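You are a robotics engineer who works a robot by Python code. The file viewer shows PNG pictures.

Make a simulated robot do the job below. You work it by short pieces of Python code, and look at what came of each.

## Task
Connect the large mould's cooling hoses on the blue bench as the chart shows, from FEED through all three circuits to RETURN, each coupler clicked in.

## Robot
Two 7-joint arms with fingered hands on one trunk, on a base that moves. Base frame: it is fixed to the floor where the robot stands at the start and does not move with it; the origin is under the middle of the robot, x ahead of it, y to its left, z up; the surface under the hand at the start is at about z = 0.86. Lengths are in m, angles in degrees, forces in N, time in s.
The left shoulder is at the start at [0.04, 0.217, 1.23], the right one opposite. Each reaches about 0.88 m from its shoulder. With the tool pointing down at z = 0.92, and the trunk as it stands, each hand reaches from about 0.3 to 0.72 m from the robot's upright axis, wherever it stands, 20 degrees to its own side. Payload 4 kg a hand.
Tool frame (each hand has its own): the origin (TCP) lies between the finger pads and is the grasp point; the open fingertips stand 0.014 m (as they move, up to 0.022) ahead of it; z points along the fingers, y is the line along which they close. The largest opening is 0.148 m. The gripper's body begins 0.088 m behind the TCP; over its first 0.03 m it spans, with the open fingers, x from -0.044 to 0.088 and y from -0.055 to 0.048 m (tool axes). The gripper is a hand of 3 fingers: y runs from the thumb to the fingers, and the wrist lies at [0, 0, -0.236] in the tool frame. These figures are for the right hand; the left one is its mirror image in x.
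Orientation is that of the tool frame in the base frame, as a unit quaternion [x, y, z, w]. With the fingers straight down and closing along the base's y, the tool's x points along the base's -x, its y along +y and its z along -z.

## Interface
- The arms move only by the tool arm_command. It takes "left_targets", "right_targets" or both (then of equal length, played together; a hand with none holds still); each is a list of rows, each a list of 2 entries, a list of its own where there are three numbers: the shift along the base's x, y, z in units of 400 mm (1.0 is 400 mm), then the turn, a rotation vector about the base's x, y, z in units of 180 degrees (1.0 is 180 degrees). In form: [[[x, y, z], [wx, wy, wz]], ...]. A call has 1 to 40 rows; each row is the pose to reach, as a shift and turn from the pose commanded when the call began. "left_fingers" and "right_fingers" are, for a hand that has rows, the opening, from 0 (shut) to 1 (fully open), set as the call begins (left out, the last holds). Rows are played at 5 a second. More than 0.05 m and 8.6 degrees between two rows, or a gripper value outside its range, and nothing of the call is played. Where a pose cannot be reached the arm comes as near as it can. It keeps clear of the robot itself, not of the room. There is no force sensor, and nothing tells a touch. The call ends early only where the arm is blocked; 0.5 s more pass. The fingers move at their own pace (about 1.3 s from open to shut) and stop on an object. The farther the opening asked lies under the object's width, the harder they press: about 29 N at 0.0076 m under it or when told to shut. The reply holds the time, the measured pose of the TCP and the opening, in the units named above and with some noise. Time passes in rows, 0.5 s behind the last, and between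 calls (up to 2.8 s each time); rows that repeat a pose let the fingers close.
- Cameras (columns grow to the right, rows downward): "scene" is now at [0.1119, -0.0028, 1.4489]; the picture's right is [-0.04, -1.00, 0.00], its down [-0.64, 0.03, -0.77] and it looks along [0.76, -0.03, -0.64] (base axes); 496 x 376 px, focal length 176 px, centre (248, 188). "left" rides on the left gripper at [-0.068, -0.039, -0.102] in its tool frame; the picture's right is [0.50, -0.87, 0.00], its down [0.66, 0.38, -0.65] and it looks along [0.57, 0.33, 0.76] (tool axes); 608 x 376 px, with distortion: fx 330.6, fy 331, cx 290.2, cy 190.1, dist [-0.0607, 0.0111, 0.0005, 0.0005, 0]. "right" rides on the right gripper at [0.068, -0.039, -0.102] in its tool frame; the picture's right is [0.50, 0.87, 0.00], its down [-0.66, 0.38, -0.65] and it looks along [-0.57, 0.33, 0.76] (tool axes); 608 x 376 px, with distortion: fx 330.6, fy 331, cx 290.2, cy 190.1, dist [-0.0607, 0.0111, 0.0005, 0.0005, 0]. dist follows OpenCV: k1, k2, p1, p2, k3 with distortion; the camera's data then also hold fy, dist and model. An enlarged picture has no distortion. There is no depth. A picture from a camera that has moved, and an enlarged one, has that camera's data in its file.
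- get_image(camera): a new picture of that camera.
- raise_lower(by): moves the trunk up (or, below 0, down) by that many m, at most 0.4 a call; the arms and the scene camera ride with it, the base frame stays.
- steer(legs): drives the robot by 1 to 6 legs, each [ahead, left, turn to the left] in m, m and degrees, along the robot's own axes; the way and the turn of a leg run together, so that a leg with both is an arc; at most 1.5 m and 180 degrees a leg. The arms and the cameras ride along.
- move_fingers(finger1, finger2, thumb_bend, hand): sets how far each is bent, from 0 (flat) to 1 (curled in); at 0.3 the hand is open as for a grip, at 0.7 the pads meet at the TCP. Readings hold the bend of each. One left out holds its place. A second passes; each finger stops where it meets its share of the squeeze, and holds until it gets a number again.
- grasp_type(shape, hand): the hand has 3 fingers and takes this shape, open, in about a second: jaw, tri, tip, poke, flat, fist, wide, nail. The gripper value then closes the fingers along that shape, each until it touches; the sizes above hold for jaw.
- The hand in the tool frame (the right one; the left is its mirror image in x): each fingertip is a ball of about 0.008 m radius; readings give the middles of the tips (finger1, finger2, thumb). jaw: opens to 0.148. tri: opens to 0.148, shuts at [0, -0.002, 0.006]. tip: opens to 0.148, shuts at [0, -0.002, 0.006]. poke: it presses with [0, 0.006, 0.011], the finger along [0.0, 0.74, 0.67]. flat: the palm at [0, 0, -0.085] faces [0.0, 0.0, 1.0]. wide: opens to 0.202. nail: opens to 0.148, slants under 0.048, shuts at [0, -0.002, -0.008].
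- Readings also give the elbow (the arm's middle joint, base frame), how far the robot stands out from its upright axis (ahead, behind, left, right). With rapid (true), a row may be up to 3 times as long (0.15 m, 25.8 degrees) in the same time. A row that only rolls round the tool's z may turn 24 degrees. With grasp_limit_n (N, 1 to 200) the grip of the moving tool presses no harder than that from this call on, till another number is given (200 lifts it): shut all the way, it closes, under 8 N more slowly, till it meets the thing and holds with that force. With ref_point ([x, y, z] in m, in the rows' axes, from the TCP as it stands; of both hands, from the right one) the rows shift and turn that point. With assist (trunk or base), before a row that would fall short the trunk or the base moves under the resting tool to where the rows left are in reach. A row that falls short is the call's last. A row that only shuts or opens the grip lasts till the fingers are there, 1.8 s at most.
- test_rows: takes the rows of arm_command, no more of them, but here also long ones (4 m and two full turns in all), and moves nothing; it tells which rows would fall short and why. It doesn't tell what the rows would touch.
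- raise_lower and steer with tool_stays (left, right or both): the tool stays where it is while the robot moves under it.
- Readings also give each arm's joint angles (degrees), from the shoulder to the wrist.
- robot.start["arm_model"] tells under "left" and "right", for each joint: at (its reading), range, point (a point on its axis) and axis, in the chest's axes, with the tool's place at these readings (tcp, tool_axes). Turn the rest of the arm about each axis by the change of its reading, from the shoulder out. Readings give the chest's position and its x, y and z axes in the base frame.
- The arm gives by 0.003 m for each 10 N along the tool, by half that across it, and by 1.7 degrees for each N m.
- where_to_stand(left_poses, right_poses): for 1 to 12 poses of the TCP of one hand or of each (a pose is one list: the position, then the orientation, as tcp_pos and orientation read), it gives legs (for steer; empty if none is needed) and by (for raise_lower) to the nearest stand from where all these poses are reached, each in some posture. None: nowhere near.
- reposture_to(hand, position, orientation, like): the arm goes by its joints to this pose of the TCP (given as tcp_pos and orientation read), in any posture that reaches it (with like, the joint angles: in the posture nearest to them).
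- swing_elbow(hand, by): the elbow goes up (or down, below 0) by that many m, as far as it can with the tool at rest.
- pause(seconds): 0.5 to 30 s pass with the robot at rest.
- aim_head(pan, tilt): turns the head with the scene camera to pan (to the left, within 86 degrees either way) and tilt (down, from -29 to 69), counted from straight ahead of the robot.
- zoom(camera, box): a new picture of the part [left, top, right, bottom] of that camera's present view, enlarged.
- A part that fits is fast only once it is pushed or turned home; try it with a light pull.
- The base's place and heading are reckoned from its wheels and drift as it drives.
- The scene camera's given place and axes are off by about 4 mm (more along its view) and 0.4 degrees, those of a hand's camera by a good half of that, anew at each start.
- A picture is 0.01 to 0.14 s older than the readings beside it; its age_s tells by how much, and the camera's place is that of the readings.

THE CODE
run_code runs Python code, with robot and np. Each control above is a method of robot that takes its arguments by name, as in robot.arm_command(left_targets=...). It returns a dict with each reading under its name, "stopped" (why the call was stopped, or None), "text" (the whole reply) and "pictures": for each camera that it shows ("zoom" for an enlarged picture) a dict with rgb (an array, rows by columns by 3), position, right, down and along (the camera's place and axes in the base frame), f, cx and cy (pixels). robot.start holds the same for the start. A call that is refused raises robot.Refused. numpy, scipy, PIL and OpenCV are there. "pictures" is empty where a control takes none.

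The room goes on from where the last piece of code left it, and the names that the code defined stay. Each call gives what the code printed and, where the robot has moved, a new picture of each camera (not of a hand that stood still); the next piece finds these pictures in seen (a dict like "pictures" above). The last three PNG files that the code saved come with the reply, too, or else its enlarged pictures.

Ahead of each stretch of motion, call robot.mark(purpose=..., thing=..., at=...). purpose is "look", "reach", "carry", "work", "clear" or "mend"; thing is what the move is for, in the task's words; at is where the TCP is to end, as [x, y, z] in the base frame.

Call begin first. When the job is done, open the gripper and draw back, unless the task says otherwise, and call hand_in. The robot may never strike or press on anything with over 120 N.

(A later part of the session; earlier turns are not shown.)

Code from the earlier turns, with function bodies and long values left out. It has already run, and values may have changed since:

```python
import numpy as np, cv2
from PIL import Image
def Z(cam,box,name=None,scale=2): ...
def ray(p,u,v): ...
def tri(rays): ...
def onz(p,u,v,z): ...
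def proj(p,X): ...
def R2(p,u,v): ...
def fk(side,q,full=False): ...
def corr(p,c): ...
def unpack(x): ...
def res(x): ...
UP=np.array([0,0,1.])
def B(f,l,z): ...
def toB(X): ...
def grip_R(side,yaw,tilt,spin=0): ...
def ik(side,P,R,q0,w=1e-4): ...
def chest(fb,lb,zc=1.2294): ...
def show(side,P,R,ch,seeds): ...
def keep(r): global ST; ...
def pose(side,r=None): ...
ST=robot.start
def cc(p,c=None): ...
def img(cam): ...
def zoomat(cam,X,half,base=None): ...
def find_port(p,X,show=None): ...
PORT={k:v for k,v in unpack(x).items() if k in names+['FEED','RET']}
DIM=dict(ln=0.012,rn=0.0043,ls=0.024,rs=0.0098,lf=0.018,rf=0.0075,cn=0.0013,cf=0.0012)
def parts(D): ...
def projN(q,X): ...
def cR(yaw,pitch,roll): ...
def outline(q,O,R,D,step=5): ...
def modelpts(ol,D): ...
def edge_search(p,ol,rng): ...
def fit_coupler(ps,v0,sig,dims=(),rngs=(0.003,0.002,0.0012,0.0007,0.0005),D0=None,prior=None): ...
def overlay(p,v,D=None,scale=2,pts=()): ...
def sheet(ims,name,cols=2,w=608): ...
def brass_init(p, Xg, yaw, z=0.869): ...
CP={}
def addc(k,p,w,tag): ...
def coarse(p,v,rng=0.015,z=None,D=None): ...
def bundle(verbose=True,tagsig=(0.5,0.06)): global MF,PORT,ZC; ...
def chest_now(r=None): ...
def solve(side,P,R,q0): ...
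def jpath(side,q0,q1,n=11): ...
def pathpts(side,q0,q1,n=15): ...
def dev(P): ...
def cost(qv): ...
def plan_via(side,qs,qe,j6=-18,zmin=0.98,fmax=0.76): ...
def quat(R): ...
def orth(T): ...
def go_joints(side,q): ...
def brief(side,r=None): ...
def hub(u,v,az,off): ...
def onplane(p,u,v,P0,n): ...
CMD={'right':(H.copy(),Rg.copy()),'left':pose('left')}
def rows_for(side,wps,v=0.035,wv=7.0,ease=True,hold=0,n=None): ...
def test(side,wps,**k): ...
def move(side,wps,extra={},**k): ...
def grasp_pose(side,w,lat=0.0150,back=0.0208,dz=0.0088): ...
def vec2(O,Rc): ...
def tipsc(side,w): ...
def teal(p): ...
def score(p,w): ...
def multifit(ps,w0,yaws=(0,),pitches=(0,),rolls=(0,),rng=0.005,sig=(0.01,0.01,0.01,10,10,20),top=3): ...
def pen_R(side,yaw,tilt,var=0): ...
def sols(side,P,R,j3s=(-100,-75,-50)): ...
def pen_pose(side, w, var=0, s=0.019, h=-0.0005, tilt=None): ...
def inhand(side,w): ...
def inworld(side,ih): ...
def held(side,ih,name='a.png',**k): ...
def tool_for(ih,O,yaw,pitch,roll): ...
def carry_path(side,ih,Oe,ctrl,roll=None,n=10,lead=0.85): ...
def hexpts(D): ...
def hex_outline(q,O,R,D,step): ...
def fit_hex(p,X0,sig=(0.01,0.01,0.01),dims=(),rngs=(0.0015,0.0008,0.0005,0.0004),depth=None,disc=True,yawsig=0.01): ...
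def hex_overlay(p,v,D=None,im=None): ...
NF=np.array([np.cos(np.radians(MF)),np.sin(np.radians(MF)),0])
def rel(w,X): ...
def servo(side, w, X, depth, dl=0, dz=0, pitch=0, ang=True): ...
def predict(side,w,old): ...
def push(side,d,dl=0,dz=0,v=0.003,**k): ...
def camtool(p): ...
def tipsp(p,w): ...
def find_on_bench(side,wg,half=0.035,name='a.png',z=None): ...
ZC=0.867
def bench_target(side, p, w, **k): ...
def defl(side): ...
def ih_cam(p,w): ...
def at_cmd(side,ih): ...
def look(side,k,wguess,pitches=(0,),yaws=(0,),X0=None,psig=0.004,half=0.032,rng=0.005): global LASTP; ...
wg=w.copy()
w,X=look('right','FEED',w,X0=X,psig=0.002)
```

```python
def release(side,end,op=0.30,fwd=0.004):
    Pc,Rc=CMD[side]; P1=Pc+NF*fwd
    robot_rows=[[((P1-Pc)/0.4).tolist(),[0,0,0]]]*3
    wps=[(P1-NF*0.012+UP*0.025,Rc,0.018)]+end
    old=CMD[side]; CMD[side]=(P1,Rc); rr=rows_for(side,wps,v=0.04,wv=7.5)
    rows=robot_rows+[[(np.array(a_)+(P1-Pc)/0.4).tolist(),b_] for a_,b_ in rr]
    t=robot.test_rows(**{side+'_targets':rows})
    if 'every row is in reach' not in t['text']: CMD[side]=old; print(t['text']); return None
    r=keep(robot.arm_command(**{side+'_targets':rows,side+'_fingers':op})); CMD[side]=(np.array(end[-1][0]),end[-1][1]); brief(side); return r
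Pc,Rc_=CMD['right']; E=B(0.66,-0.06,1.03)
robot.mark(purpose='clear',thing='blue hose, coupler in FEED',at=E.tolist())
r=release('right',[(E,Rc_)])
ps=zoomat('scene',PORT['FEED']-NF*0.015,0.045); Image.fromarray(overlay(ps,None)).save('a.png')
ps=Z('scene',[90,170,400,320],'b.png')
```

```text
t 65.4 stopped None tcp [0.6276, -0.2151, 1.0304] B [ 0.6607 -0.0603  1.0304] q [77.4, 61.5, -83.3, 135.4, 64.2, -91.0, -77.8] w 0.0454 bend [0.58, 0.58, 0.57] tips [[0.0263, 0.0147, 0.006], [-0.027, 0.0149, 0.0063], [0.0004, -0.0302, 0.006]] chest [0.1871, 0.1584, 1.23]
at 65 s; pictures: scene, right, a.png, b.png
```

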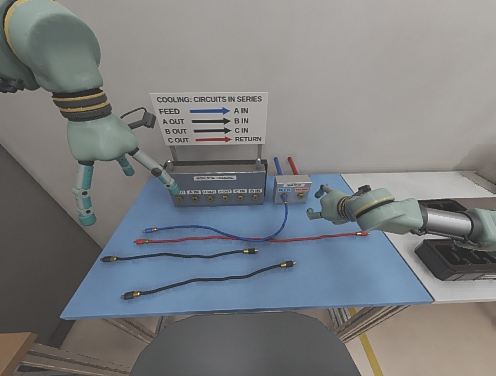

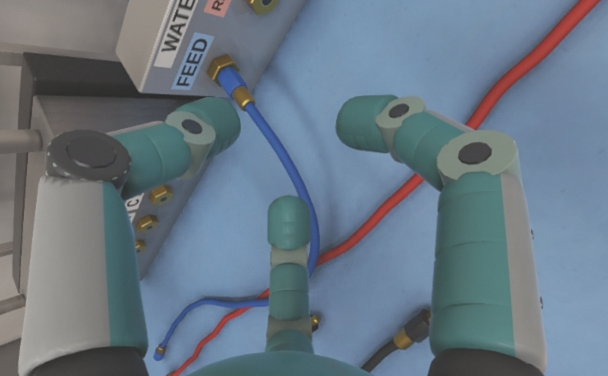

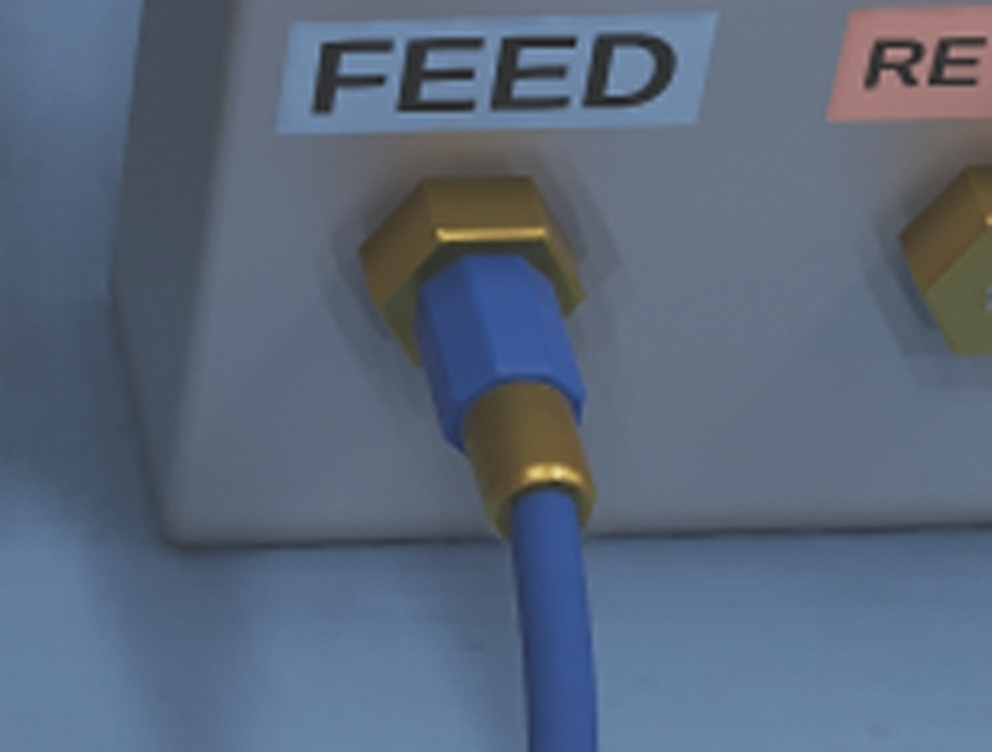

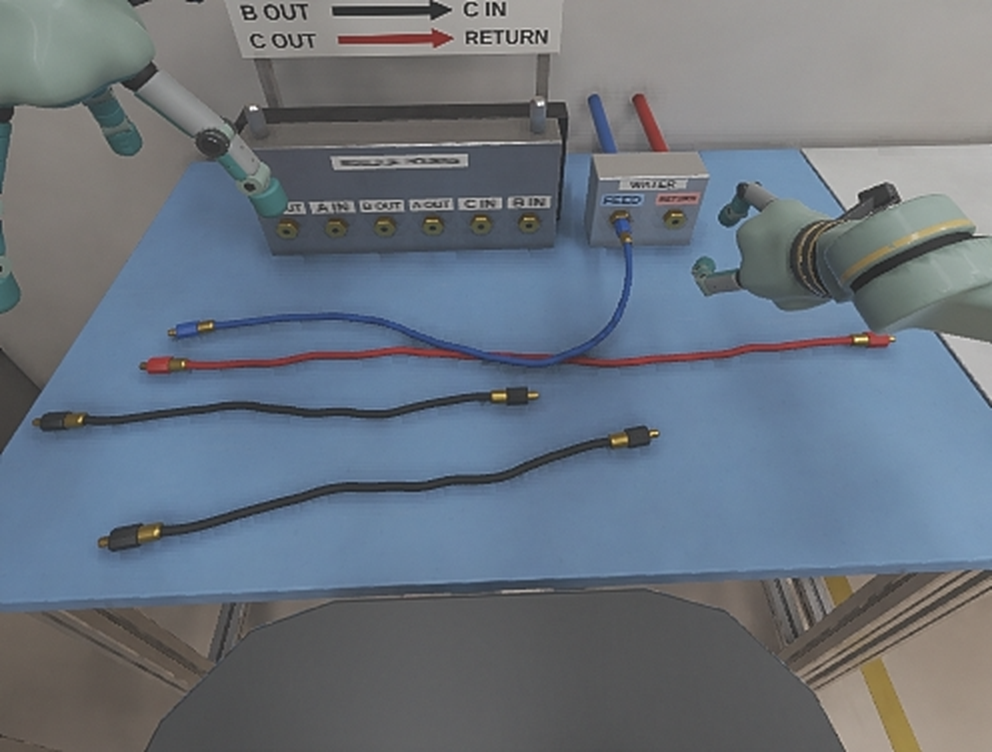

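```python
pb=Z('scene',[90,170,400,320]); pb['cam']='scene'
def from_px(p,tip,rear,z=None):
    z=z or ZC; T_=onz(cc(p),tip[0]/2,tip[1]/2,z); R_=onz(cc(p),rear[0]/2,rear[1]/2,z); a_=(T_-R_)/np.linalg.norm(T_-R_)
    return np.r_[(T_+R_)/2+a_*0.015,np.degrees(np.arctan2(a_[1],a_[0])),0,0]
w,p=find_on_bench('scene',from_px(pb,(168,333),(214,325))); CP['blueL']=w; print(toB(w[:3]),w[3]-MF)
G,Rp=pen_pose('left',w,s=0.032,h=-0.0005)
qs=np.array(ST['left_joint angles'])
print(sols('left',G,Rp,j3s=(-110,-90,-70)))
H=G+UP*0.11
qe,e=solve('left',H,Rp,[80,25,-95,80,115,-150,25]); print(qe,e)
qv=plan_via('left',qs,qe,fmax=0.72); print(qv.round(),dev(pathpts('left',qs,qv)),dev(pathpts('left',qv,qe)))
jpath('left',qs,qv,6);jpath('left',qv,qe,6)
```

```text
fit 312 [ 0.8191  0.3993  0.867  87.4895  0.1117  0.6689] 236 0.02 1.0
[0.7013 0.5819 0.867 ] 101.22283167341821
[[[80, 22, -110, 59, -159, 127, 98]], [[80, 22, -110, 59, 111, -127, 8], [71, 23, -90, 59, 104, -142, 13], [63, 22, -70, 59, 99, -159, 18]]]
[  88.0176   26.5772 -102.1148   69.2252  128.9365 -152.1634   24.5357] 4.760230442333552e-08
[ 109.   90. -127.  132.   21.  -18.   25.] (np.float64(0.09446537861393689), np.float64(0.0)) (np.float64(0.1037519656246862), np.float64(0.012066376772547405))
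0.0 tcp [0.531 0.418 1.22 ] wrist [0.531 0.418 1.455] elbow [0.417 0.658 1.368]
0.2 tcp [0.509 0.388 1.175] wrist [0.54  0.469 1.394] elbow [0.389 0.697 1.336]
0.4 tcp [0.498 0.345 1.173] wrist [0.534 0.518 1.33 ] elbow [0.353 0.729 1.305]
0.6 tcp [0.535 0.337 1.193] wrist [0.511 0.56  1.265] elbow [0.31  0.754 1.274]
0.8 tcp [0.601 0.398 1.17 ] wrist [0.473 0.594 1.204] elbow [0.262 0.771 1.246]
1.0 tcp [0.616 0.508 1.065] wrist [0.423 0.615 1.149] elbow [0.209 0.779 1.221]
0.0 tcp [0.616 0.508 1.065] wrist [0.423 0.615 1.149] elbow [0.209 0.779 1.221]
0.2 tcp [0.691 0.595 1.016] wrist [0.502 0.609 1.156] elbow [0.286 0.765 1.242]
0.4 tcp [0.722 0.648 0.988] wrist [0.578 0.58  1.162] elbow [0.361 0.732 1.25 ]
0.6 tcp [0.721 0.653 0.977] wrist [0.647 0.531 1.165] elbow [0.428 0.684 1.247]
0.8 tcp [0.71  0.617 0.981] wrist [0.702 0.465 1.162] elbow [0.482 0.622 1.233]
1.0 tcp [0.707 0.554 0.989] wrist [0.74  0.388 1.153] elbow [0.52  0.55  1.213]
at 65 s; pictures: a.png
```

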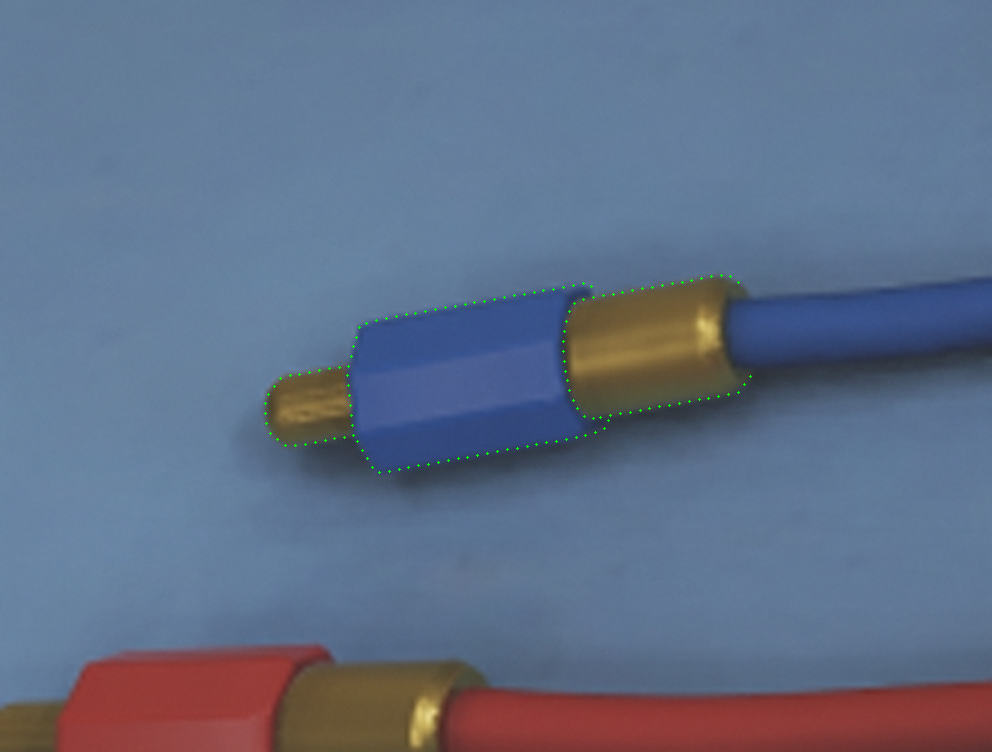

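```python
C,CR=chest_now(); _,_,pts,axs=fk('right',ST['right_joint angles'],True); Wc=C+CR@pts[5]; a6=CR@axs[5]; a5=CR@axs[4]; a7=CR@axs[6]
ps=zoomat('scene',Wc,0.12)
def circ(c_,ax,r,n=16):
    u=np.cross(ax,[0.3,0.5,0.8]);u/=np.linalg.norm(u);v=np.cross(ax,u); return [c_+r*(np.cos(t)*u+np.sin(t)*v) for t in np.arange(n)*2*np.pi/n]
Image.fromarray(overlay(ps,None,pts=[Wc+a6*d for d in (0,0.01,0.02,0.04,0.06)]+circ(Wc,a6,0.05,32))).save('a.png')
print(toB(a5),toB(a6),toB(a7))
for j3 in (-110,-90,-75):
    q,e=solve('left',G,Rp,[71,23,j3,59,104,-142,13]); _,_,pts,axs=fk('left',q,True); print(q.round(),toB(C+CR@pts[5]),'a5',toB(CR@axs[4]),'a6',toB(CR@axs[5]),'a7',toB(CR@axs[6]))
```

```text
[0.2879 0.9574 0.021 ] [0.9289 0.2368 0.2847] [ 0.7352  0.0414 -0.6766]
[  76.   23. -100.   59.  108. -134.   11.] [0.7396 0.3881 1.043 ] a5 [-0.7356  0.5829  0.3452] a6 [-0.7865 -0.4087  0.463 ] a7 [ 0.1396 -0.7057  0.6947]
[  71.   23.  -90.   59.  104. -142.   13.] [0.7396 0.3881 1.043 ] a5 [-0.7644  0.5907  0.2585] a6 [-0.7838 -0.3818  0.4898] a7 [ 0.1396 -0.7057  0.6947]
[  68.   23.  -82.   59.  102. -149.   15.] [0.7396 0.3881 1.043 ] a5 [-0.7863  0.5867  0.1938] a6 [-0.7808 -0.362   0.5092] a7 [ 0.1396 -0.7057  0.6947]
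at 65 s; pictures: a.png
```

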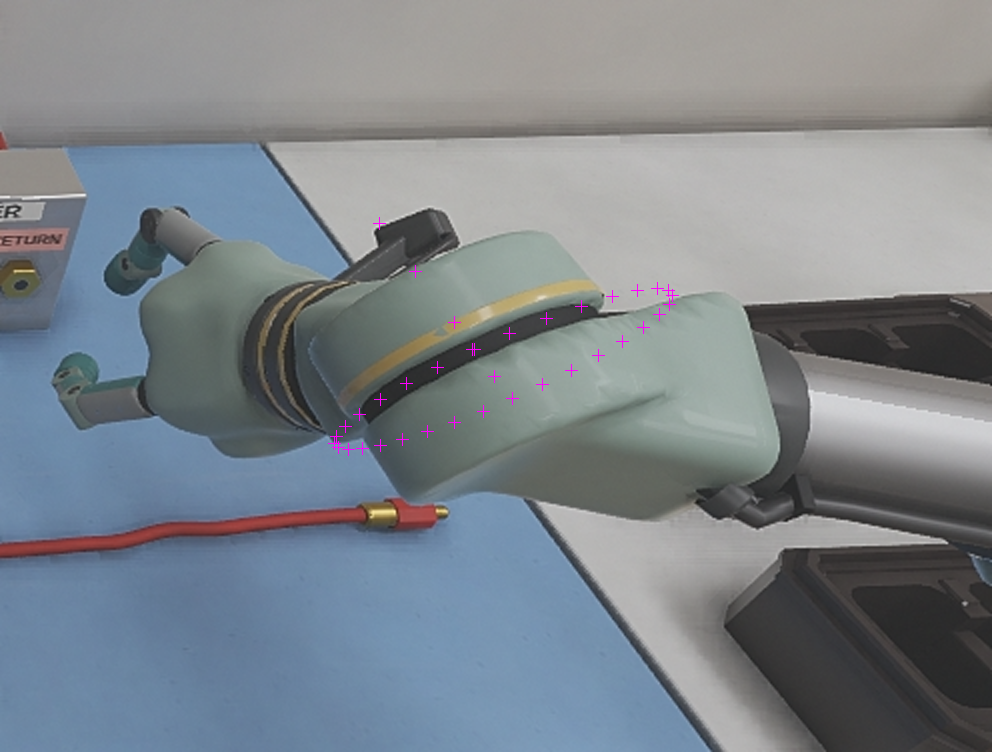

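```python
robot.mark(purpose='reach',thing='blue hose, coupler for A IN',at=G.tolist())
r=go_joints('left',qv); brief('left')
if r['stopped'] is None and r['left_joint angles'][5]<0:
    r=keep(robot.reposture_to(hand='left',position=H.tolist(),orientation=quat(Rp),like=qe.tolist())); brief('left')
    CMD['left']=(H.copy(),Rp.copy())
    t=test('left',[(G,Rp)],v=0.02)
    if 'every row' in t['text']:
        r=move('left',[(G+UP*0.03,Rp)],v=0.02,extra=dict(left_fingers=0.22)); brief('left')
        w,p=find_on_bench('left',CP['blueL']); print(tipsp(p,w),toB(w[:3]-CP['blueL'][:3])*1e3,toB(camtool(p)[0]-CMD['left'][0])*1e3)
```

```text
t 69.8 stopped None tcp [0.719, 0.3472, 1.0632] B [0.6163 0.5076 1.0632] q [108.1, 90.8, -126.0, 132.8, 23.7, -18.5, 22.1] w 0.148 bend [0.3, 0.3, 0.3] tips [[-0.0708, 0.0412, 0.0063], [0.0705, 0.0404, 0.0055], [-0.0005, -0.0812, 0.0055]] chest [0.1872, 0.1577, 1.2264]
t 74.2 stopped None tcp [0.8184, 0.3721, 0.9894] B [0.707  0.5553 0.9894] q [90.9, 26.9, -107.0, 71.4, 128.9, -147.0, 22.7] w 0.148 bend [0.3, 0.3, 0.3] tips [[-0.0708, 0.0412, 0.0063], [0.0705, 0.0404, 0.0055], [-0.0005, -0.0812, 0.0055]] chest [0.1871, 0.1572, 1.2295]
7 rows: every row is in reach
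left fingertips at the last pose, as now bent (base frame): [[0.746, 0.35, 0.846], [0.888, 0.344, 0.846], [0.821, 0.433, 0.934]]
left 5 rows; t 75.8 stopped None | off mm (f,l,z) [ 0.6  0.4 -0.4] deg [-0.1 -0.1  0.1] q [81.2, 24.9, -104.3, 65.4, 115.0, -137.5, 15.7] bend [0.55, 0.55, 0.49]
t 75.8 stopped None tcp [0.8186, 0.3716, 0.9089] B [0.7073 0.5549 0.9089] q [81.2, 24.9, -104.3, 65.4, 115.0, -137.5, 15.7] w 0.0643 bend [0.55, 0.55, 0.49] tips [[-0.0298, 0.0181, 0.0063], [0.0308, 0.0177, 0.006], [0.0, -0.0463, 0.0048]] chest [0.1882, 0.1562, 1.2283]
fit 276 [ 0.8161  0.3997  0.8685 87.2729  0.2551  0.1294] 215 0.08 0.98
[[-36.7, 26.4, 23.3], [-36.4, -34.2, 24.0], [7.3, -3.0, 70.6]] [-3.0127 -0.2931  1.5309] [ 0.3573 -0.3168 -0.1113]
at 76 s; pictures: scene, left, a.png
```

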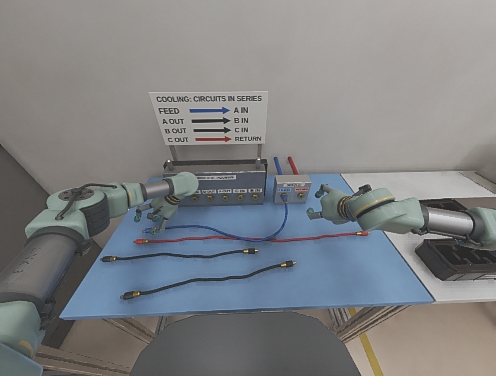

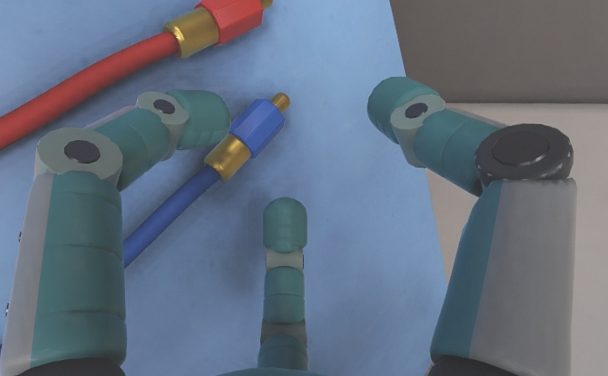

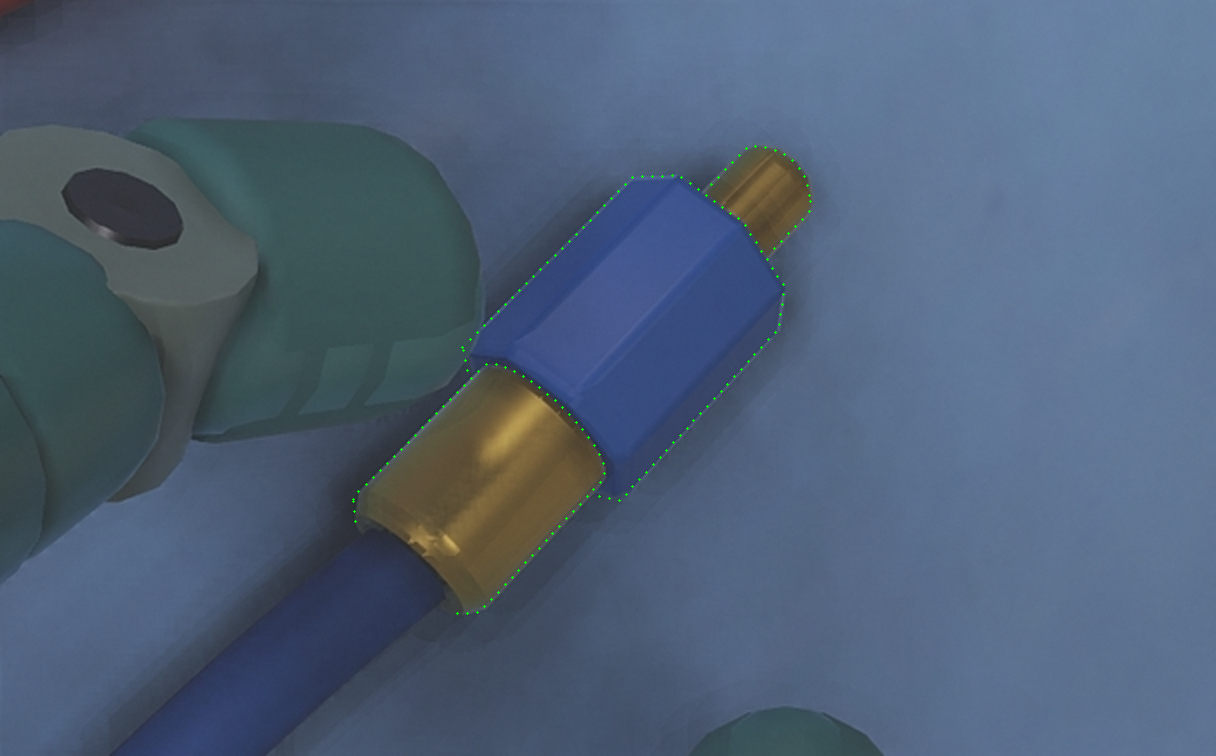

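```python
def to_z(p,w,z):
    o=cc(p)['position']; m=w[:3]-cR(*w[3:6])[:,0]*0.02; m2=o+(m-o)*(z-o[2])/(m[2]-o[2]); v=w.copy(); v[:3]+=m2-m; return v
def pinch(side):
    r=keep(robot.move_fingers(finger1=0.9,finger2=0.9,hand=side)); d,g_=defl(side); print('pinch',ST['time_s'],d,g_,ST[side+'_bend'])
    if d.mean()<0.0038 and g_>0.022:
        r=keep(robot.move_fingers(finger1=0.9,finger2=0.9,hand=side)); d,g_=defl(side); print('pinch',ST['time_s'],d,g_,ST[side+'_bend'])
def seen_held(side,wg,yaws=(0,4,-4),pitches=(0,6),rng=0.008):
    p=zoomat(side,wg[:3]-cR(*wg[3:6])[:,0]*0.012,0.033); p['mask']=teal(p)
    w=multifit([p],wg,yaws=yaws,pitches=pitches,sig=(0.01,0.01,0.01,10,10,10),rng=rng,top=1); print('tips',tipsp(p,w))
    Image.fromarray(overlay(p,w)).save('a.png'); return w,p
w=to_z(p,w,ZC)
G,Rp=bench_target('left',p,w,s=0.0315,h=-0.0003)
robot.mark(purpose='reach',thing='blue hose, coupler for A IN',at=G.tolist())
r=move('left',[(G,Rp)],v=0.009,extra=dict(left_fingers=0.19)); brief('left')
w,p=find_on_bench('left',w); tp=tipsp(p,w); print(tp)
if abs(tp[0][1]+tp[1][1])<7 and max(tp[0][2],tp[1][2])<2.5 and abs(tp[0][1]-tp[1][1])<44:
    pinch('left')
    wg=w.copy(); wg[:3]+=cR(*w[3:6])[:,0]*0.005+UP*0.004
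    w,p=seen_held('left',wg)
```

```text
left 5 rows; t 77.5 stopped None | off mm (f,l,z) [ 1.3 -1.1  2. ] deg [ 0.05 -0.09 -0.3 ] q [77.7, 24.2, -103.2, 63.3, 110.0, -134.2, 13.2] bend [0.63, 0.63, 0.62]
t 77.5 stopped None tcp [0.8163, 0.3717, 0.8815] B [0.705  0.5545 0.8815] q [77.7, 24.2, -103.2, 63.3, 110.0, -134.2, 13.2] w 0.0282 bend [0.63, 0.63, 0.62] tips [[-0.0192, 0.0111, 0.005], [0.0191, 0.011, 0.0057], [0.0002, -0.0227, 0.0056]] chest [0.1879, 0.1561, 1.2284]
fit 223 [ 0.8161  0.3999  0.8688 87.3014  0.3754 -0.2461] 176 0.43 0.97
[[-31.6, 18.3, 1.4], [-31.2, -20.0, 0.9], [-7.6, -1.3, 25.1]]
pinch 78.3 [0.0009 0.0017] 0.027 [0.67, 0.67, 0.62]
pinch 79.2 [0.0047 0.0051] 0.026099999999999998 [0.69, 0.69, 0.62]
132.0 [ 0.816   0.4039  0.8747 85.8549  1.1211 -3.9278] 101 0.06 0.99 sd [0.0003 0.0004 0.0005 0.3187 0.4801 2.9762]
tips [[-30.0, 11.8, 2.6], [-29.2, -14.3, 1.4], [-11.3, -2.3, 18.5]]
at 79 s; pictures: scene, left, a.png
```

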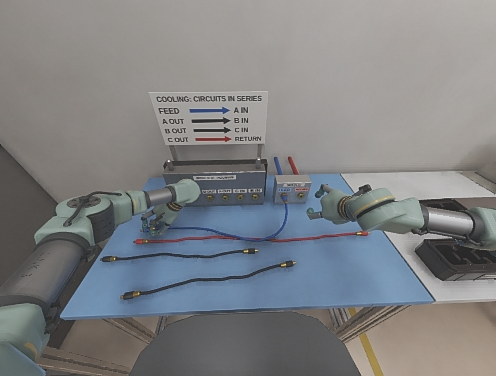

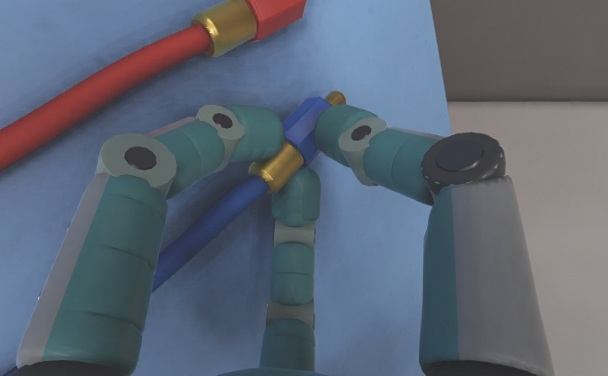

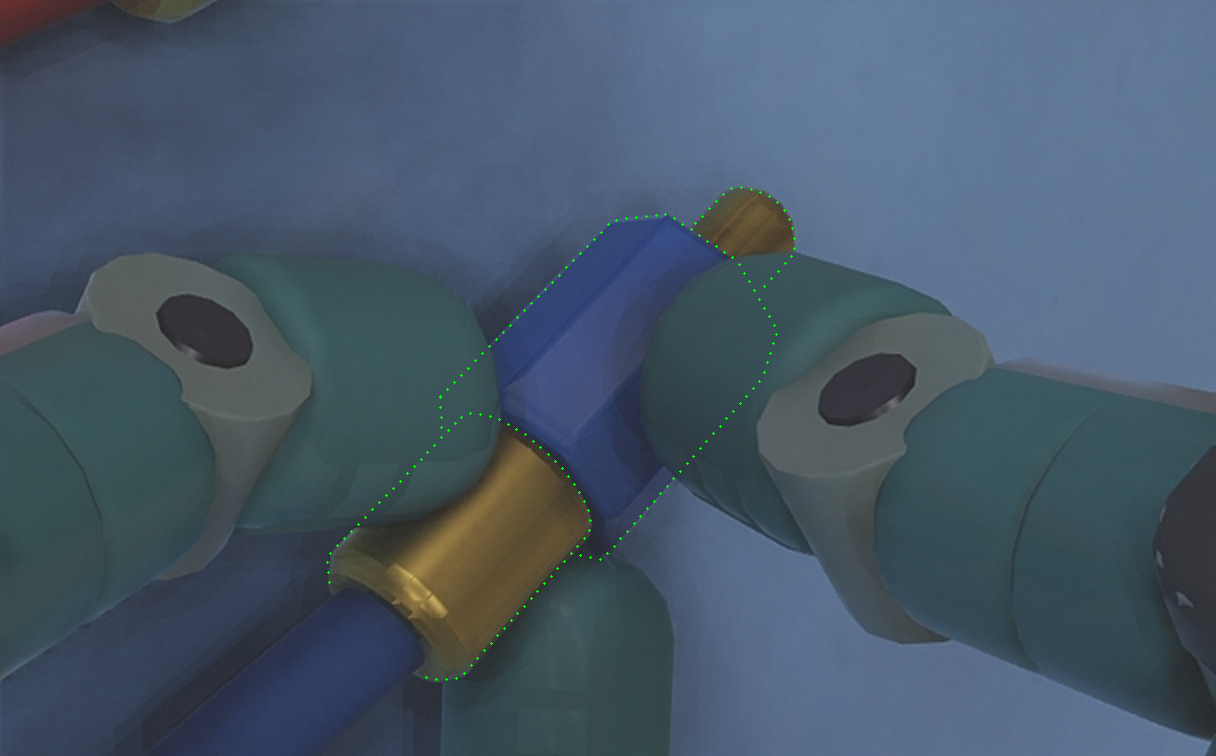

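```python
def carry(side,k,w,p,ctrl,thing,gap=0.022,v=0.03,wv=6.5,lead=0.85):
    ih=ih_cam(p,w); Oe=PORT[k]-NF*(0.012+gap)
    wps=carry_path(side,ih,Oe,ctrl,n=12,lead=lead)
    t=test(side,wps,v=v,wv=wv)
    if 'every row' not in t['text']: return None,None
    robot.mark(purpose='carry',thing=thing,at=wps[-1][0].tolist())
    r=move(side,wps,v=v,wv=wv); brief(side)
    return look(side,k,at_cmd(side,ih),pitches=(0,6),yaws=(0,))
w,X=carry('left','AIN',w,p,[B(0.68,0.57,0.94),B(0.69,0.404,0.93)],'blue hose, coupler into A IN')
```

```text
18 rows: every row is in reach
left fingertips at the last pose, as now bent (base frame): [[0.836, 0.223, 0.92], [0.83, 0.198, 0.92], [0.851, 0.207, 0.936]]
left 18 rows; t 84.2 stopped None | off mm (f,l,z) [-0.4 -1.5  0.4] deg [-0.07  0.11 -0.14] q [76.3, 42.7, -96.7, 108.9, 51.7, -79.6, -73.4] bend [0.69, 0.69, 0.62]
t 84.2 stopped None tcp [0.831, 0.2095, 0.9247] B [0.7577 0.4004 0.9247] q [76.3, 42.7, -96.7, 108.9, 51.7, -79.6, -73.4] w 0.0119 bend [0.69, 0.69, 0.62] tips [[-0.0132, 0.0022, 0.0044], [0.0126, 0.0007, 0.0039], [0.0002, -0.0227, 0.0056]] chest [0.1878, 0.1567, 1.2288]
166.5 [  0.8626   0.2026   0.9182 -12.2355   1.201   -6.2146] 134 0.37 0.96 sd [0.0002 0.0003 0.0003 0.327  0.3995 2.7762]
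port seen - known (f,l,z) mm [-3.   0.1  1.9] 194 0.1 1.0 | cam tool - cmd [ 0.4 -2.5  0.6]
tip - port (in,left,up) mm [-18.5  -1.8  -1.2] yaw 1.5 pitch 1.2 roll -6.2 tips [[-29.8, 11.9, 3.9], [-29.2, -13.9, 2.5], [-11.0, -3.3, 18.6]]
at 84 s; pictures: scene, left, a.png
```

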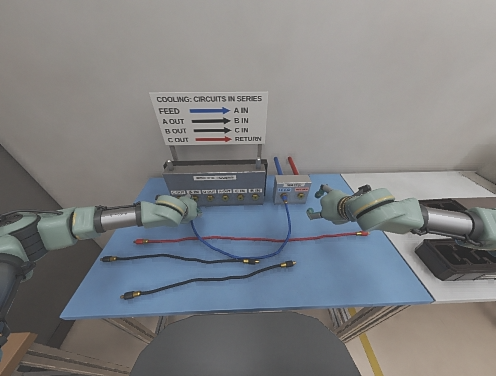

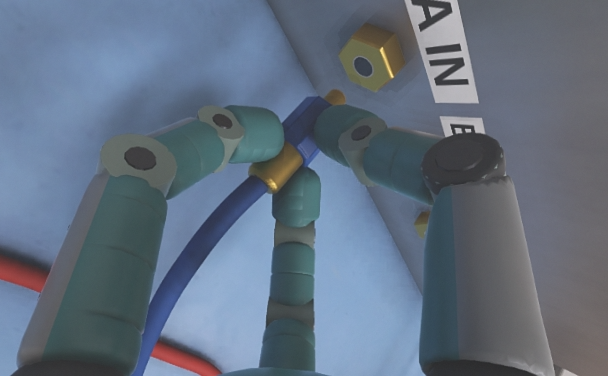

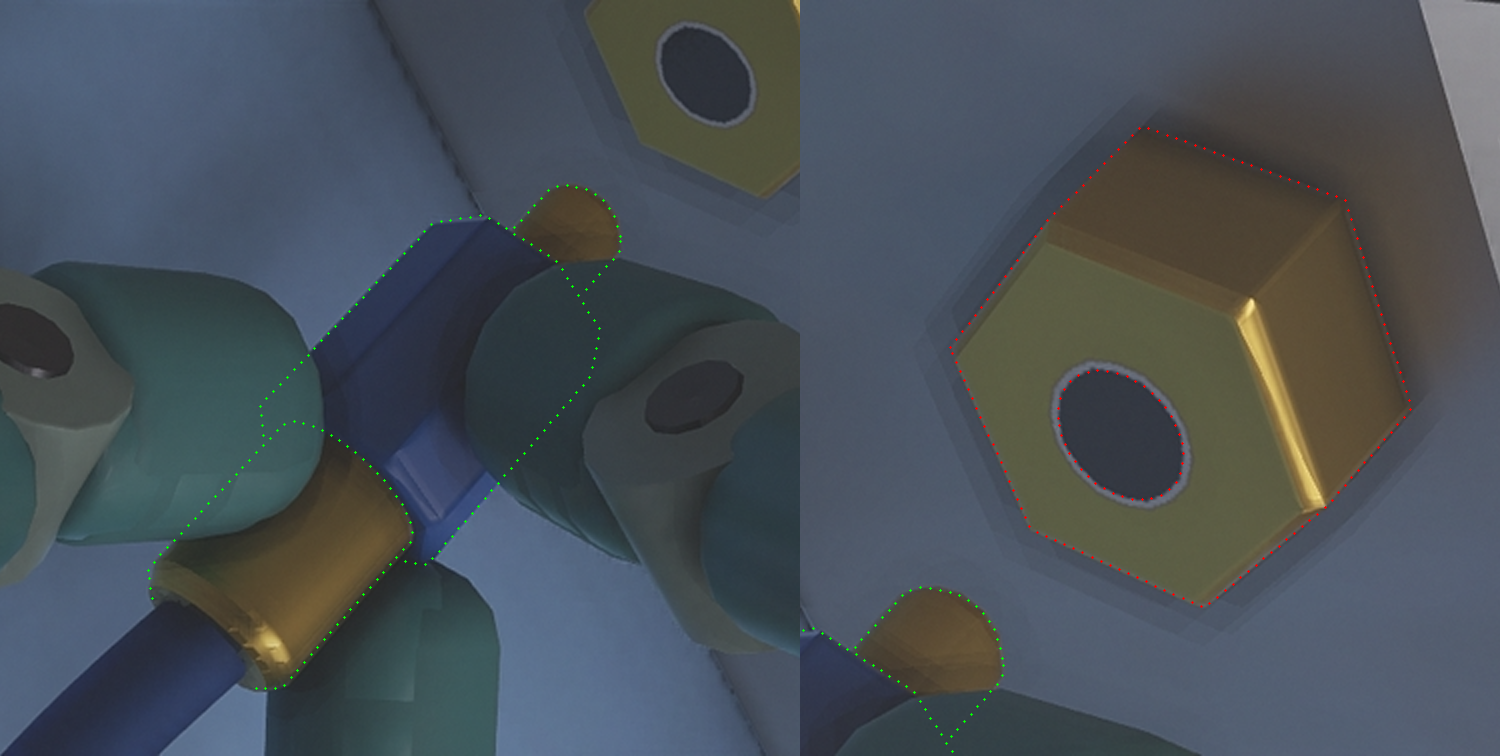

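```python
def lineup(side,k,w,X,thing):
    old=CMD[side]; tp=servo(side,w,X,-0.003)
    robot.mark(purpose='carry',thing=thing,at=tp[0].tolist())
    move(side,[tp],v=0.008)
    return look(side,k,predict(side,w,old),X0=X)
def feed(side,k,w,X,thing,depth=0.008):
    old=CMD[side]; t1=servo(side,w,X,-0.001); t2=servo(side,w,X,depth)
    robot.mark(purpose='work',thing=thing,at=servo(side,w,X,0.012)[0].tolist())
    move(side,[t1,t2],v=0.0035,ease=False)
    wg=predict(side,w,old); wg[:3]-=NF*0.003
    return look(side,k,wg,X0=X,psig=0.002)
w,X=lineup('left','AIN',w,X,'blue hose, coupler into A IN')
e=rel(w,X)
if np.hypot(e[1],e[2])<1.6 and abs(w[4])<3 and abs(w[3]-MF)<3:
    w,X=feed('left','AIN',w,X,'blue hose, coupler into A IN',depth=0.006)
```

```text
left 4 rows; t 85.3 stopped None | off mm (f,l,z) [ 0.  -0.4 -0.4] deg [ 0.13 -0.04 -0.17] q [77.4, 42.4, -96.8, 104.9, 53.4, -74.9, -79.3] bend [0.69, 0.69, 0.62]
168.5 [  0.8785   0.2022   0.9185 -13.4232   0.6662  -6.8415] 133 0.09 0.98 sd [0.0002 0.0003 0.0004 0.3195 0.4032 3.243 ]
port seen - known (f,l,z) mm [-2.6  0.4  1.1] 124 0.31 1.0 | cam tool - cmd [ 0.3 -1.3 -0.6]
tip - port (in,left,up) mm [-3.2  1.  -0.2] yaw 0.3 pitch 0.7 roll -6.8 tips [[-29.9, 12.0, 4.4], [-29.4, -13.8, 2.6], [-11.0, -3.5, 18.8]]
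left 3 rows; t 86.3 stopped None | off mm (f,l,z) [-2.6  0.5  0.9] deg [ 0.15 -0.09  0.1 ] q [78.0, 41.5, -96.7, 102.7, 54.9, -73.9, -81.1] bend [0.69, 0.69, 0.62]
148.3 [  0.8837   0.2      0.9183 -14.7959  -2.1136  -7.7987] 129 0.48 0.95 sd [0.0002 0.0003 0.0004 0.3477 0.4457 3.2107]
port seen - known (f,l,z) mm [-3.3  0.5  0.9] 75 0.5 0.93 | cam tool - cmd [-2.2 -1.1 -0.1]
tip - port (in,left,up) mm [ 3.  -0.3 -0.8] yaw -1.1 pitch -2.1 roll -7.8 tips [[-29.7, 10.3, 3.4], [-29.0, -14.2, 2.0], [-10.6, -3.8, 19.4]]
at 86 s; pictures: scene, left, a.png
```

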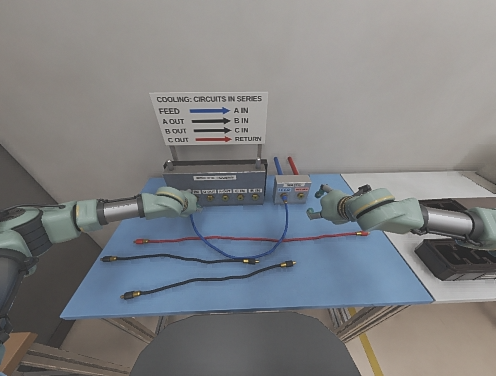

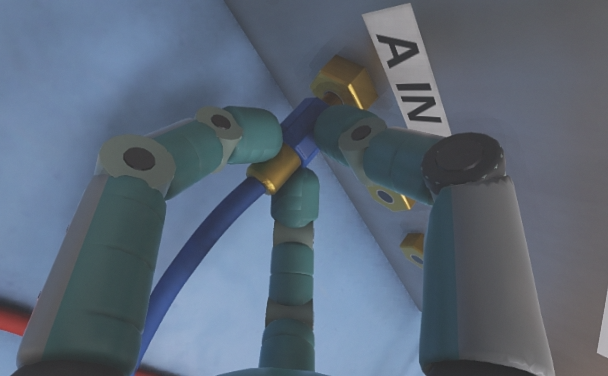

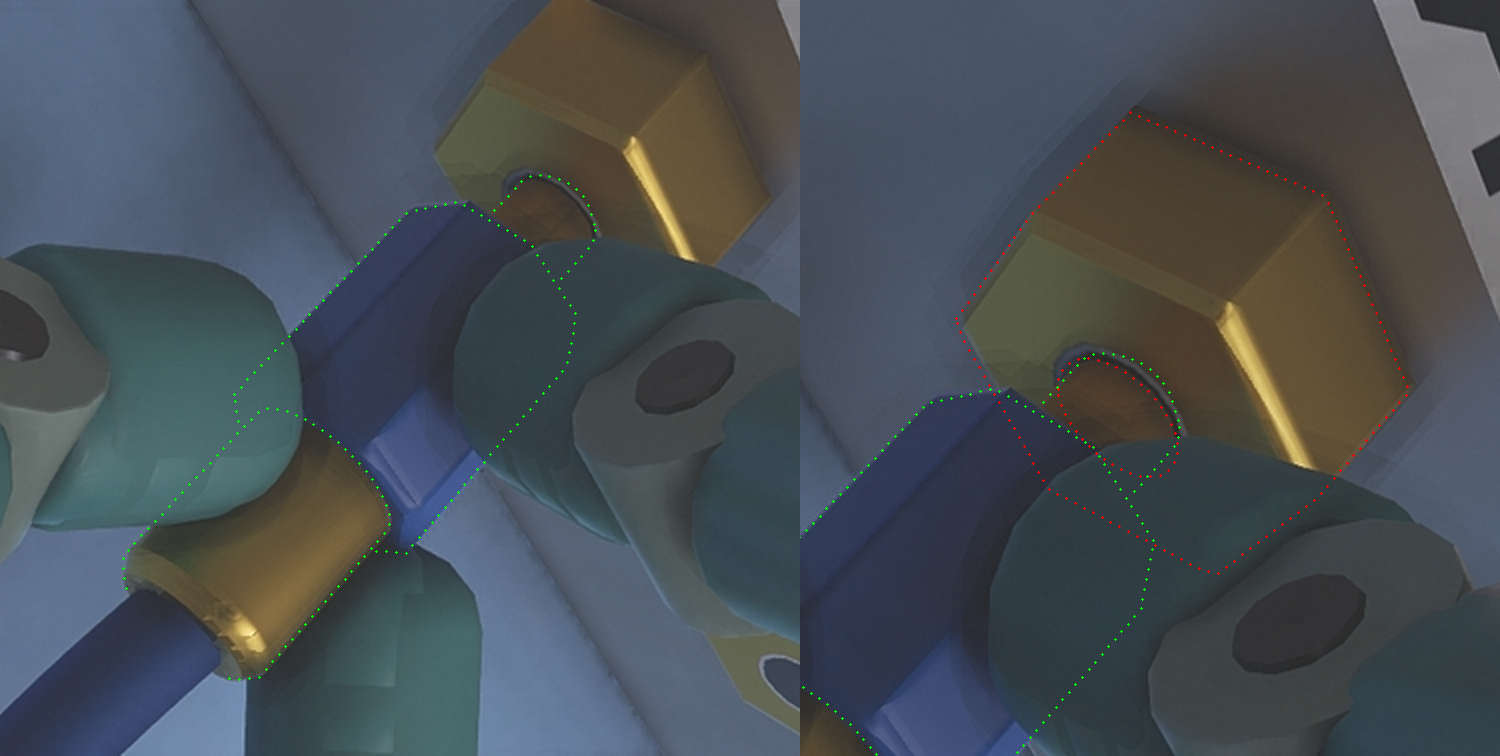

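```python
def seat_check(side,k,X):
    wg=np.r_[X,MF,0,0]; base=img(side); pf=zoomat(side,X-NF*0.008,0.03,base); pf['mask']=teal(pf)
    out=[]
    for d in (0,-0.0042):
        for rl in (-15,0,15):
            v=np.r_[X+NF*d,MF,0,rl]
            for sh in (0,1):
                v0=coarse(pf,v,rng=0.003) if sh else v
                w,info=fit_coupler([pf],v0,(0.003,0.003,0.003,2,2,15),rngs=(0.0015,0.001,0.0007,0.0005)); out.append((score(pf,w),w))
    out.sort(key=lambda t:-t[0]); w=out[0][1]
    m=teal(pf).astype(np.uint8); q=cc(pf)
    for P_ in parts(DIM)[1:]: cv2.fillConvexPoly(m,cv2.convexHull(projN(q,w[:3]+P_@cR(*w[3:6]).T).astype(np.int32)),1)
    p2=dict(pf); p2['mask']=cv2.dilate(m,np.ones((7,7),np.uint8))>0
    v,info=fit_hex(p2,X,sig=(0.0015,)*3,rngs=(0.003,0.002,0.0012,0.0008,0.0005),disc=False)
    print('score',round(out[0][0]),'tip - port',rel(w,v[:3]).round(1),'yaw',round(w[3]-MF,1),'pitch',round(w[4],1),'tips',tipsp(pf,w),'arm off',(toB(camtool(pf)[0]-CMD[side][0])*1e3).round(1))
    Image.fromarray(hex_overlay(pf,v,im=overlay(pf,w))).save('a.png'); return w,v[:3]
r=push('left',0.017,dz=0.002,v=0.0035); brief('left')
w,X=seat_check('left','AIN',X)
```

```text
left 5 rows; t 87.7 stopped None | off mm (f,l,z) [-8.7 -1.6 -0.9] deg [ 0.05  0.7  -0.07] q [78.6, 40.1, -96.7, 98.9, 56.8, -71.7, -84.4] bend [0.67, 0.67, 0.62]
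t 87.7 stopped None tcp [0.8642, 0.2036, 0.9282] B [0.7914 0.4025 0.9282] q [78.6, 40.1, -96.7, 98.9, 56.8, -71.7, -84.4] w 0.0174 bend [0.67, 0.67, 0.62] tips [[-0.0115, 0.0077, 0.0053], [0.0129, 0.007, 0.0047], [0.0002, -0.0227, 0.0056]] chest [0.1836, 0.1574, 1.2292]
score 145 tip - port [7.4 0.5 1.2] yaw 1.6 pitch 3.8 tips [[-26.4, 10.2, 4.0], [-27.2, -14.1, 1.8], [-2.9, -4.6, 20.9]] arm off [-8.4 -3.3 -1. ]
at 88 s; pictures: scene, left, a.png
```

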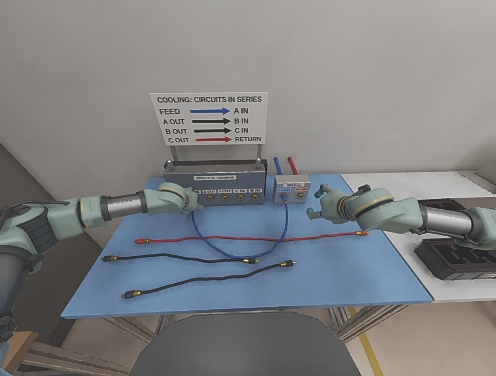

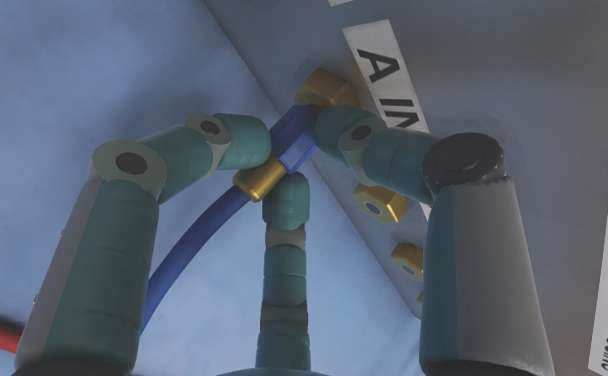

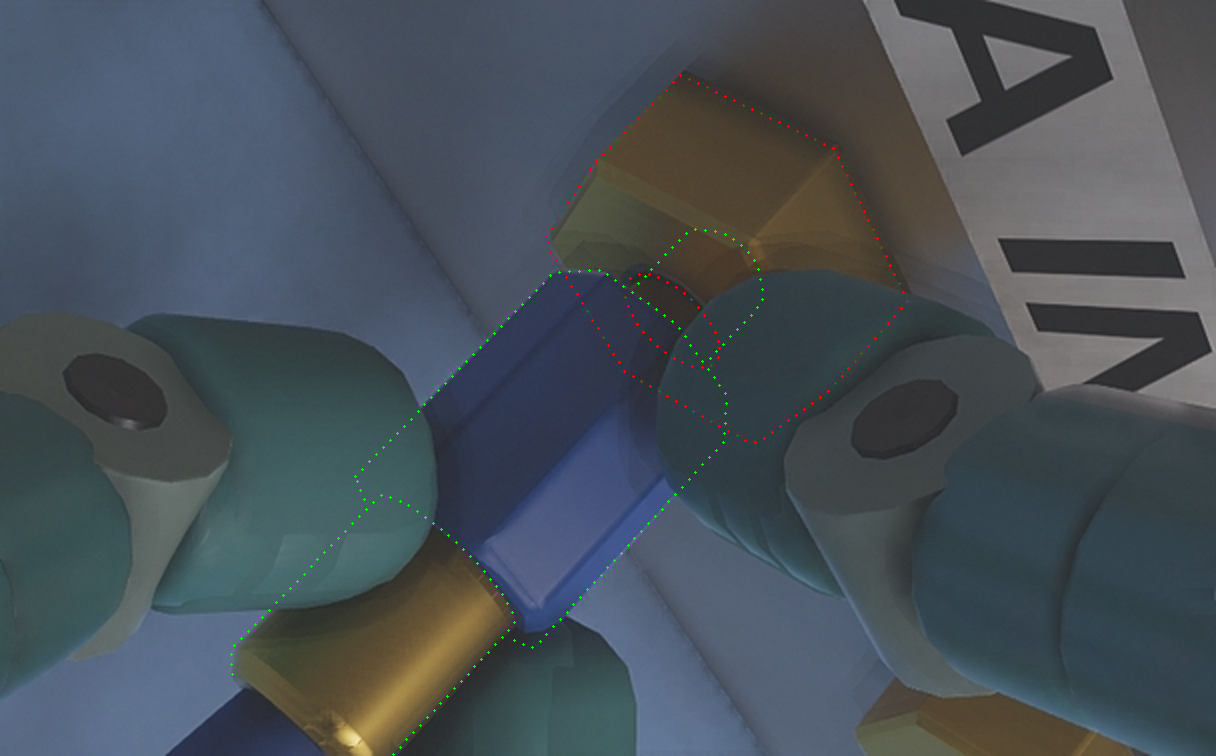

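```python
r=push('left',0.004,dz=0.0027,dl=0.001,v=0.003); brief('left')
w,X=seat_check('left','AIN',X)
```

```text
left 2 rows; t 88.5 stopped None | off mm (f,l,z) [-7.9 -1.9 -1.4] deg [ 0.24  0.71 -0.07] q [79.0, 39.9, -96.6, 97.9, 57.5, -71.1, -85.5] bend [0.67, 0.67, 0.62]
t 88.5 stopped None tcp [0.8691, 0.2031, 0.9304] B [0.7963 0.4032 0.9304] q [79.0, 39.9, -96.6, 97.9, 57.5, -71.1, -85.5] w 0.0182 bend [0.67, 0.67, 0.62] tips [[-0.012, 0.0086, 0.0051], [0.0137, 0.008, 0.0052], [0.0002, -0.0227, 0.0056]] chest [0.184, 0.1574, 1.2292]
score 147 tip - port [11.1  1.   2.2] yaw 0.8 pitch 1.5 tips [[-26.8, 10.6, 4.0], [-26.9, -14.9, 1.2], [-3.1, -4.5, 22.5]] arm off [-7.5 -2.9 -1.3]
at 89 s; pictures: scene, left, a.png
```

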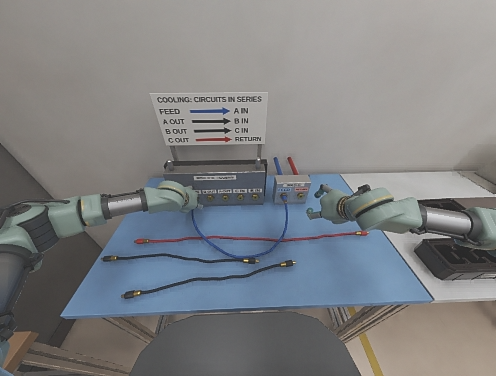

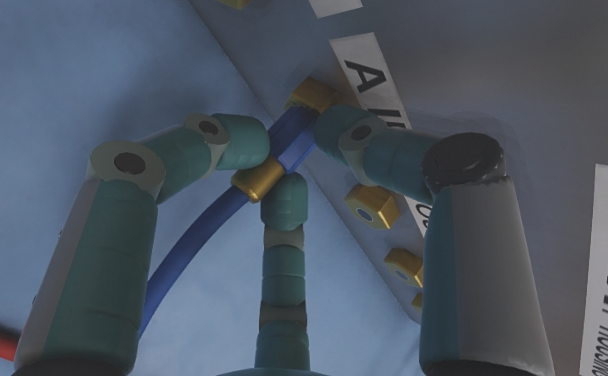

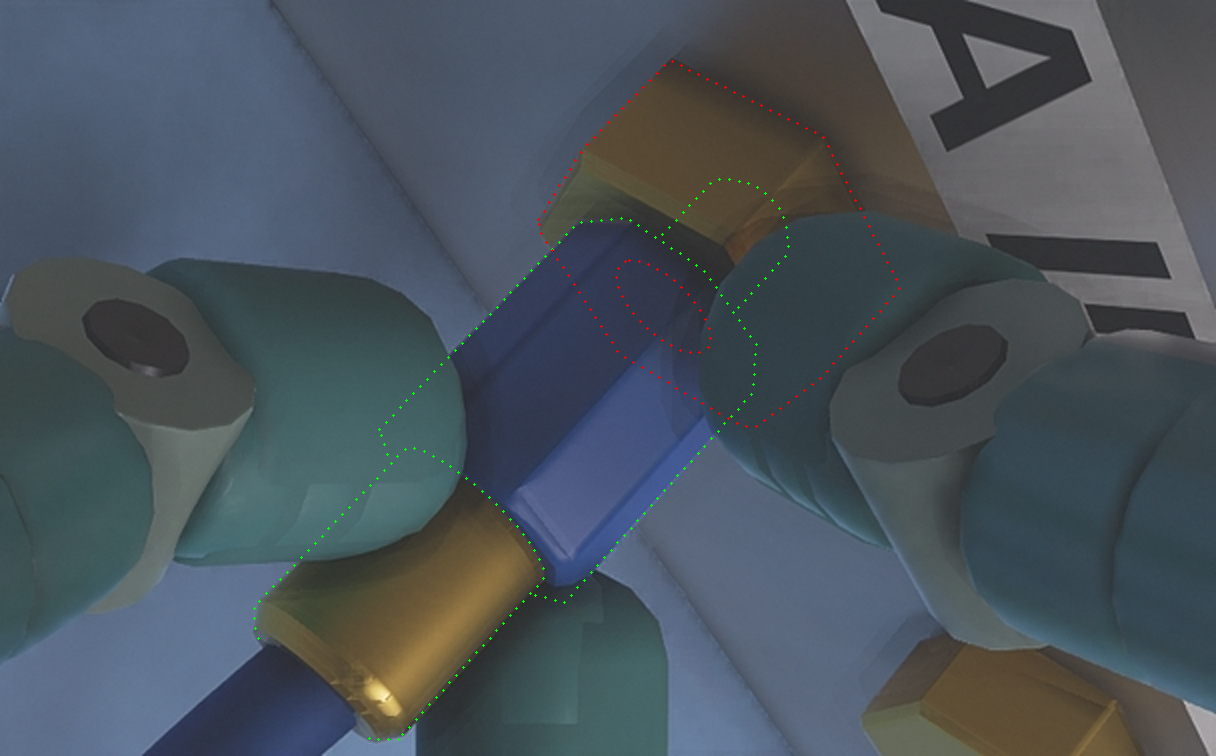

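```python
def pull(side,k,X,thing,d=0.0145,dz=-0.0045):
    robot.mark(purpose='work',thing=thing+': light pull to check',at=(CMD[side][0]-NF*d).tolist())
    push(side,-d,dz=dz,v=0.006); return seat_check(side,k,X)
w,X=pull('left','AIN',X,'blue hose, coupler in A IN')
```

```text
left 3 rows; t 89.8 stopped None | off mm (f,l,z) [ 1.8 -1.  -0.7] deg [0.21 0.09 0.03] q [78.2, 40.8, -96.5, 100.5, 55.4, -72.5, -82.9] bend [0.69, 0.69, 0.62]
score 139 tip - port [11.1  1.2  2.3] yaw 0.5 pitch 0.9 tips [[-28.1, 10.6, 4.7], [-28.5, -13.7, 2.0], [-8.6, -3.3, 19.2]] arm off [ 2.9 -2.8 -0.9]
at 90 s; pictures: scene, left, a.png
```

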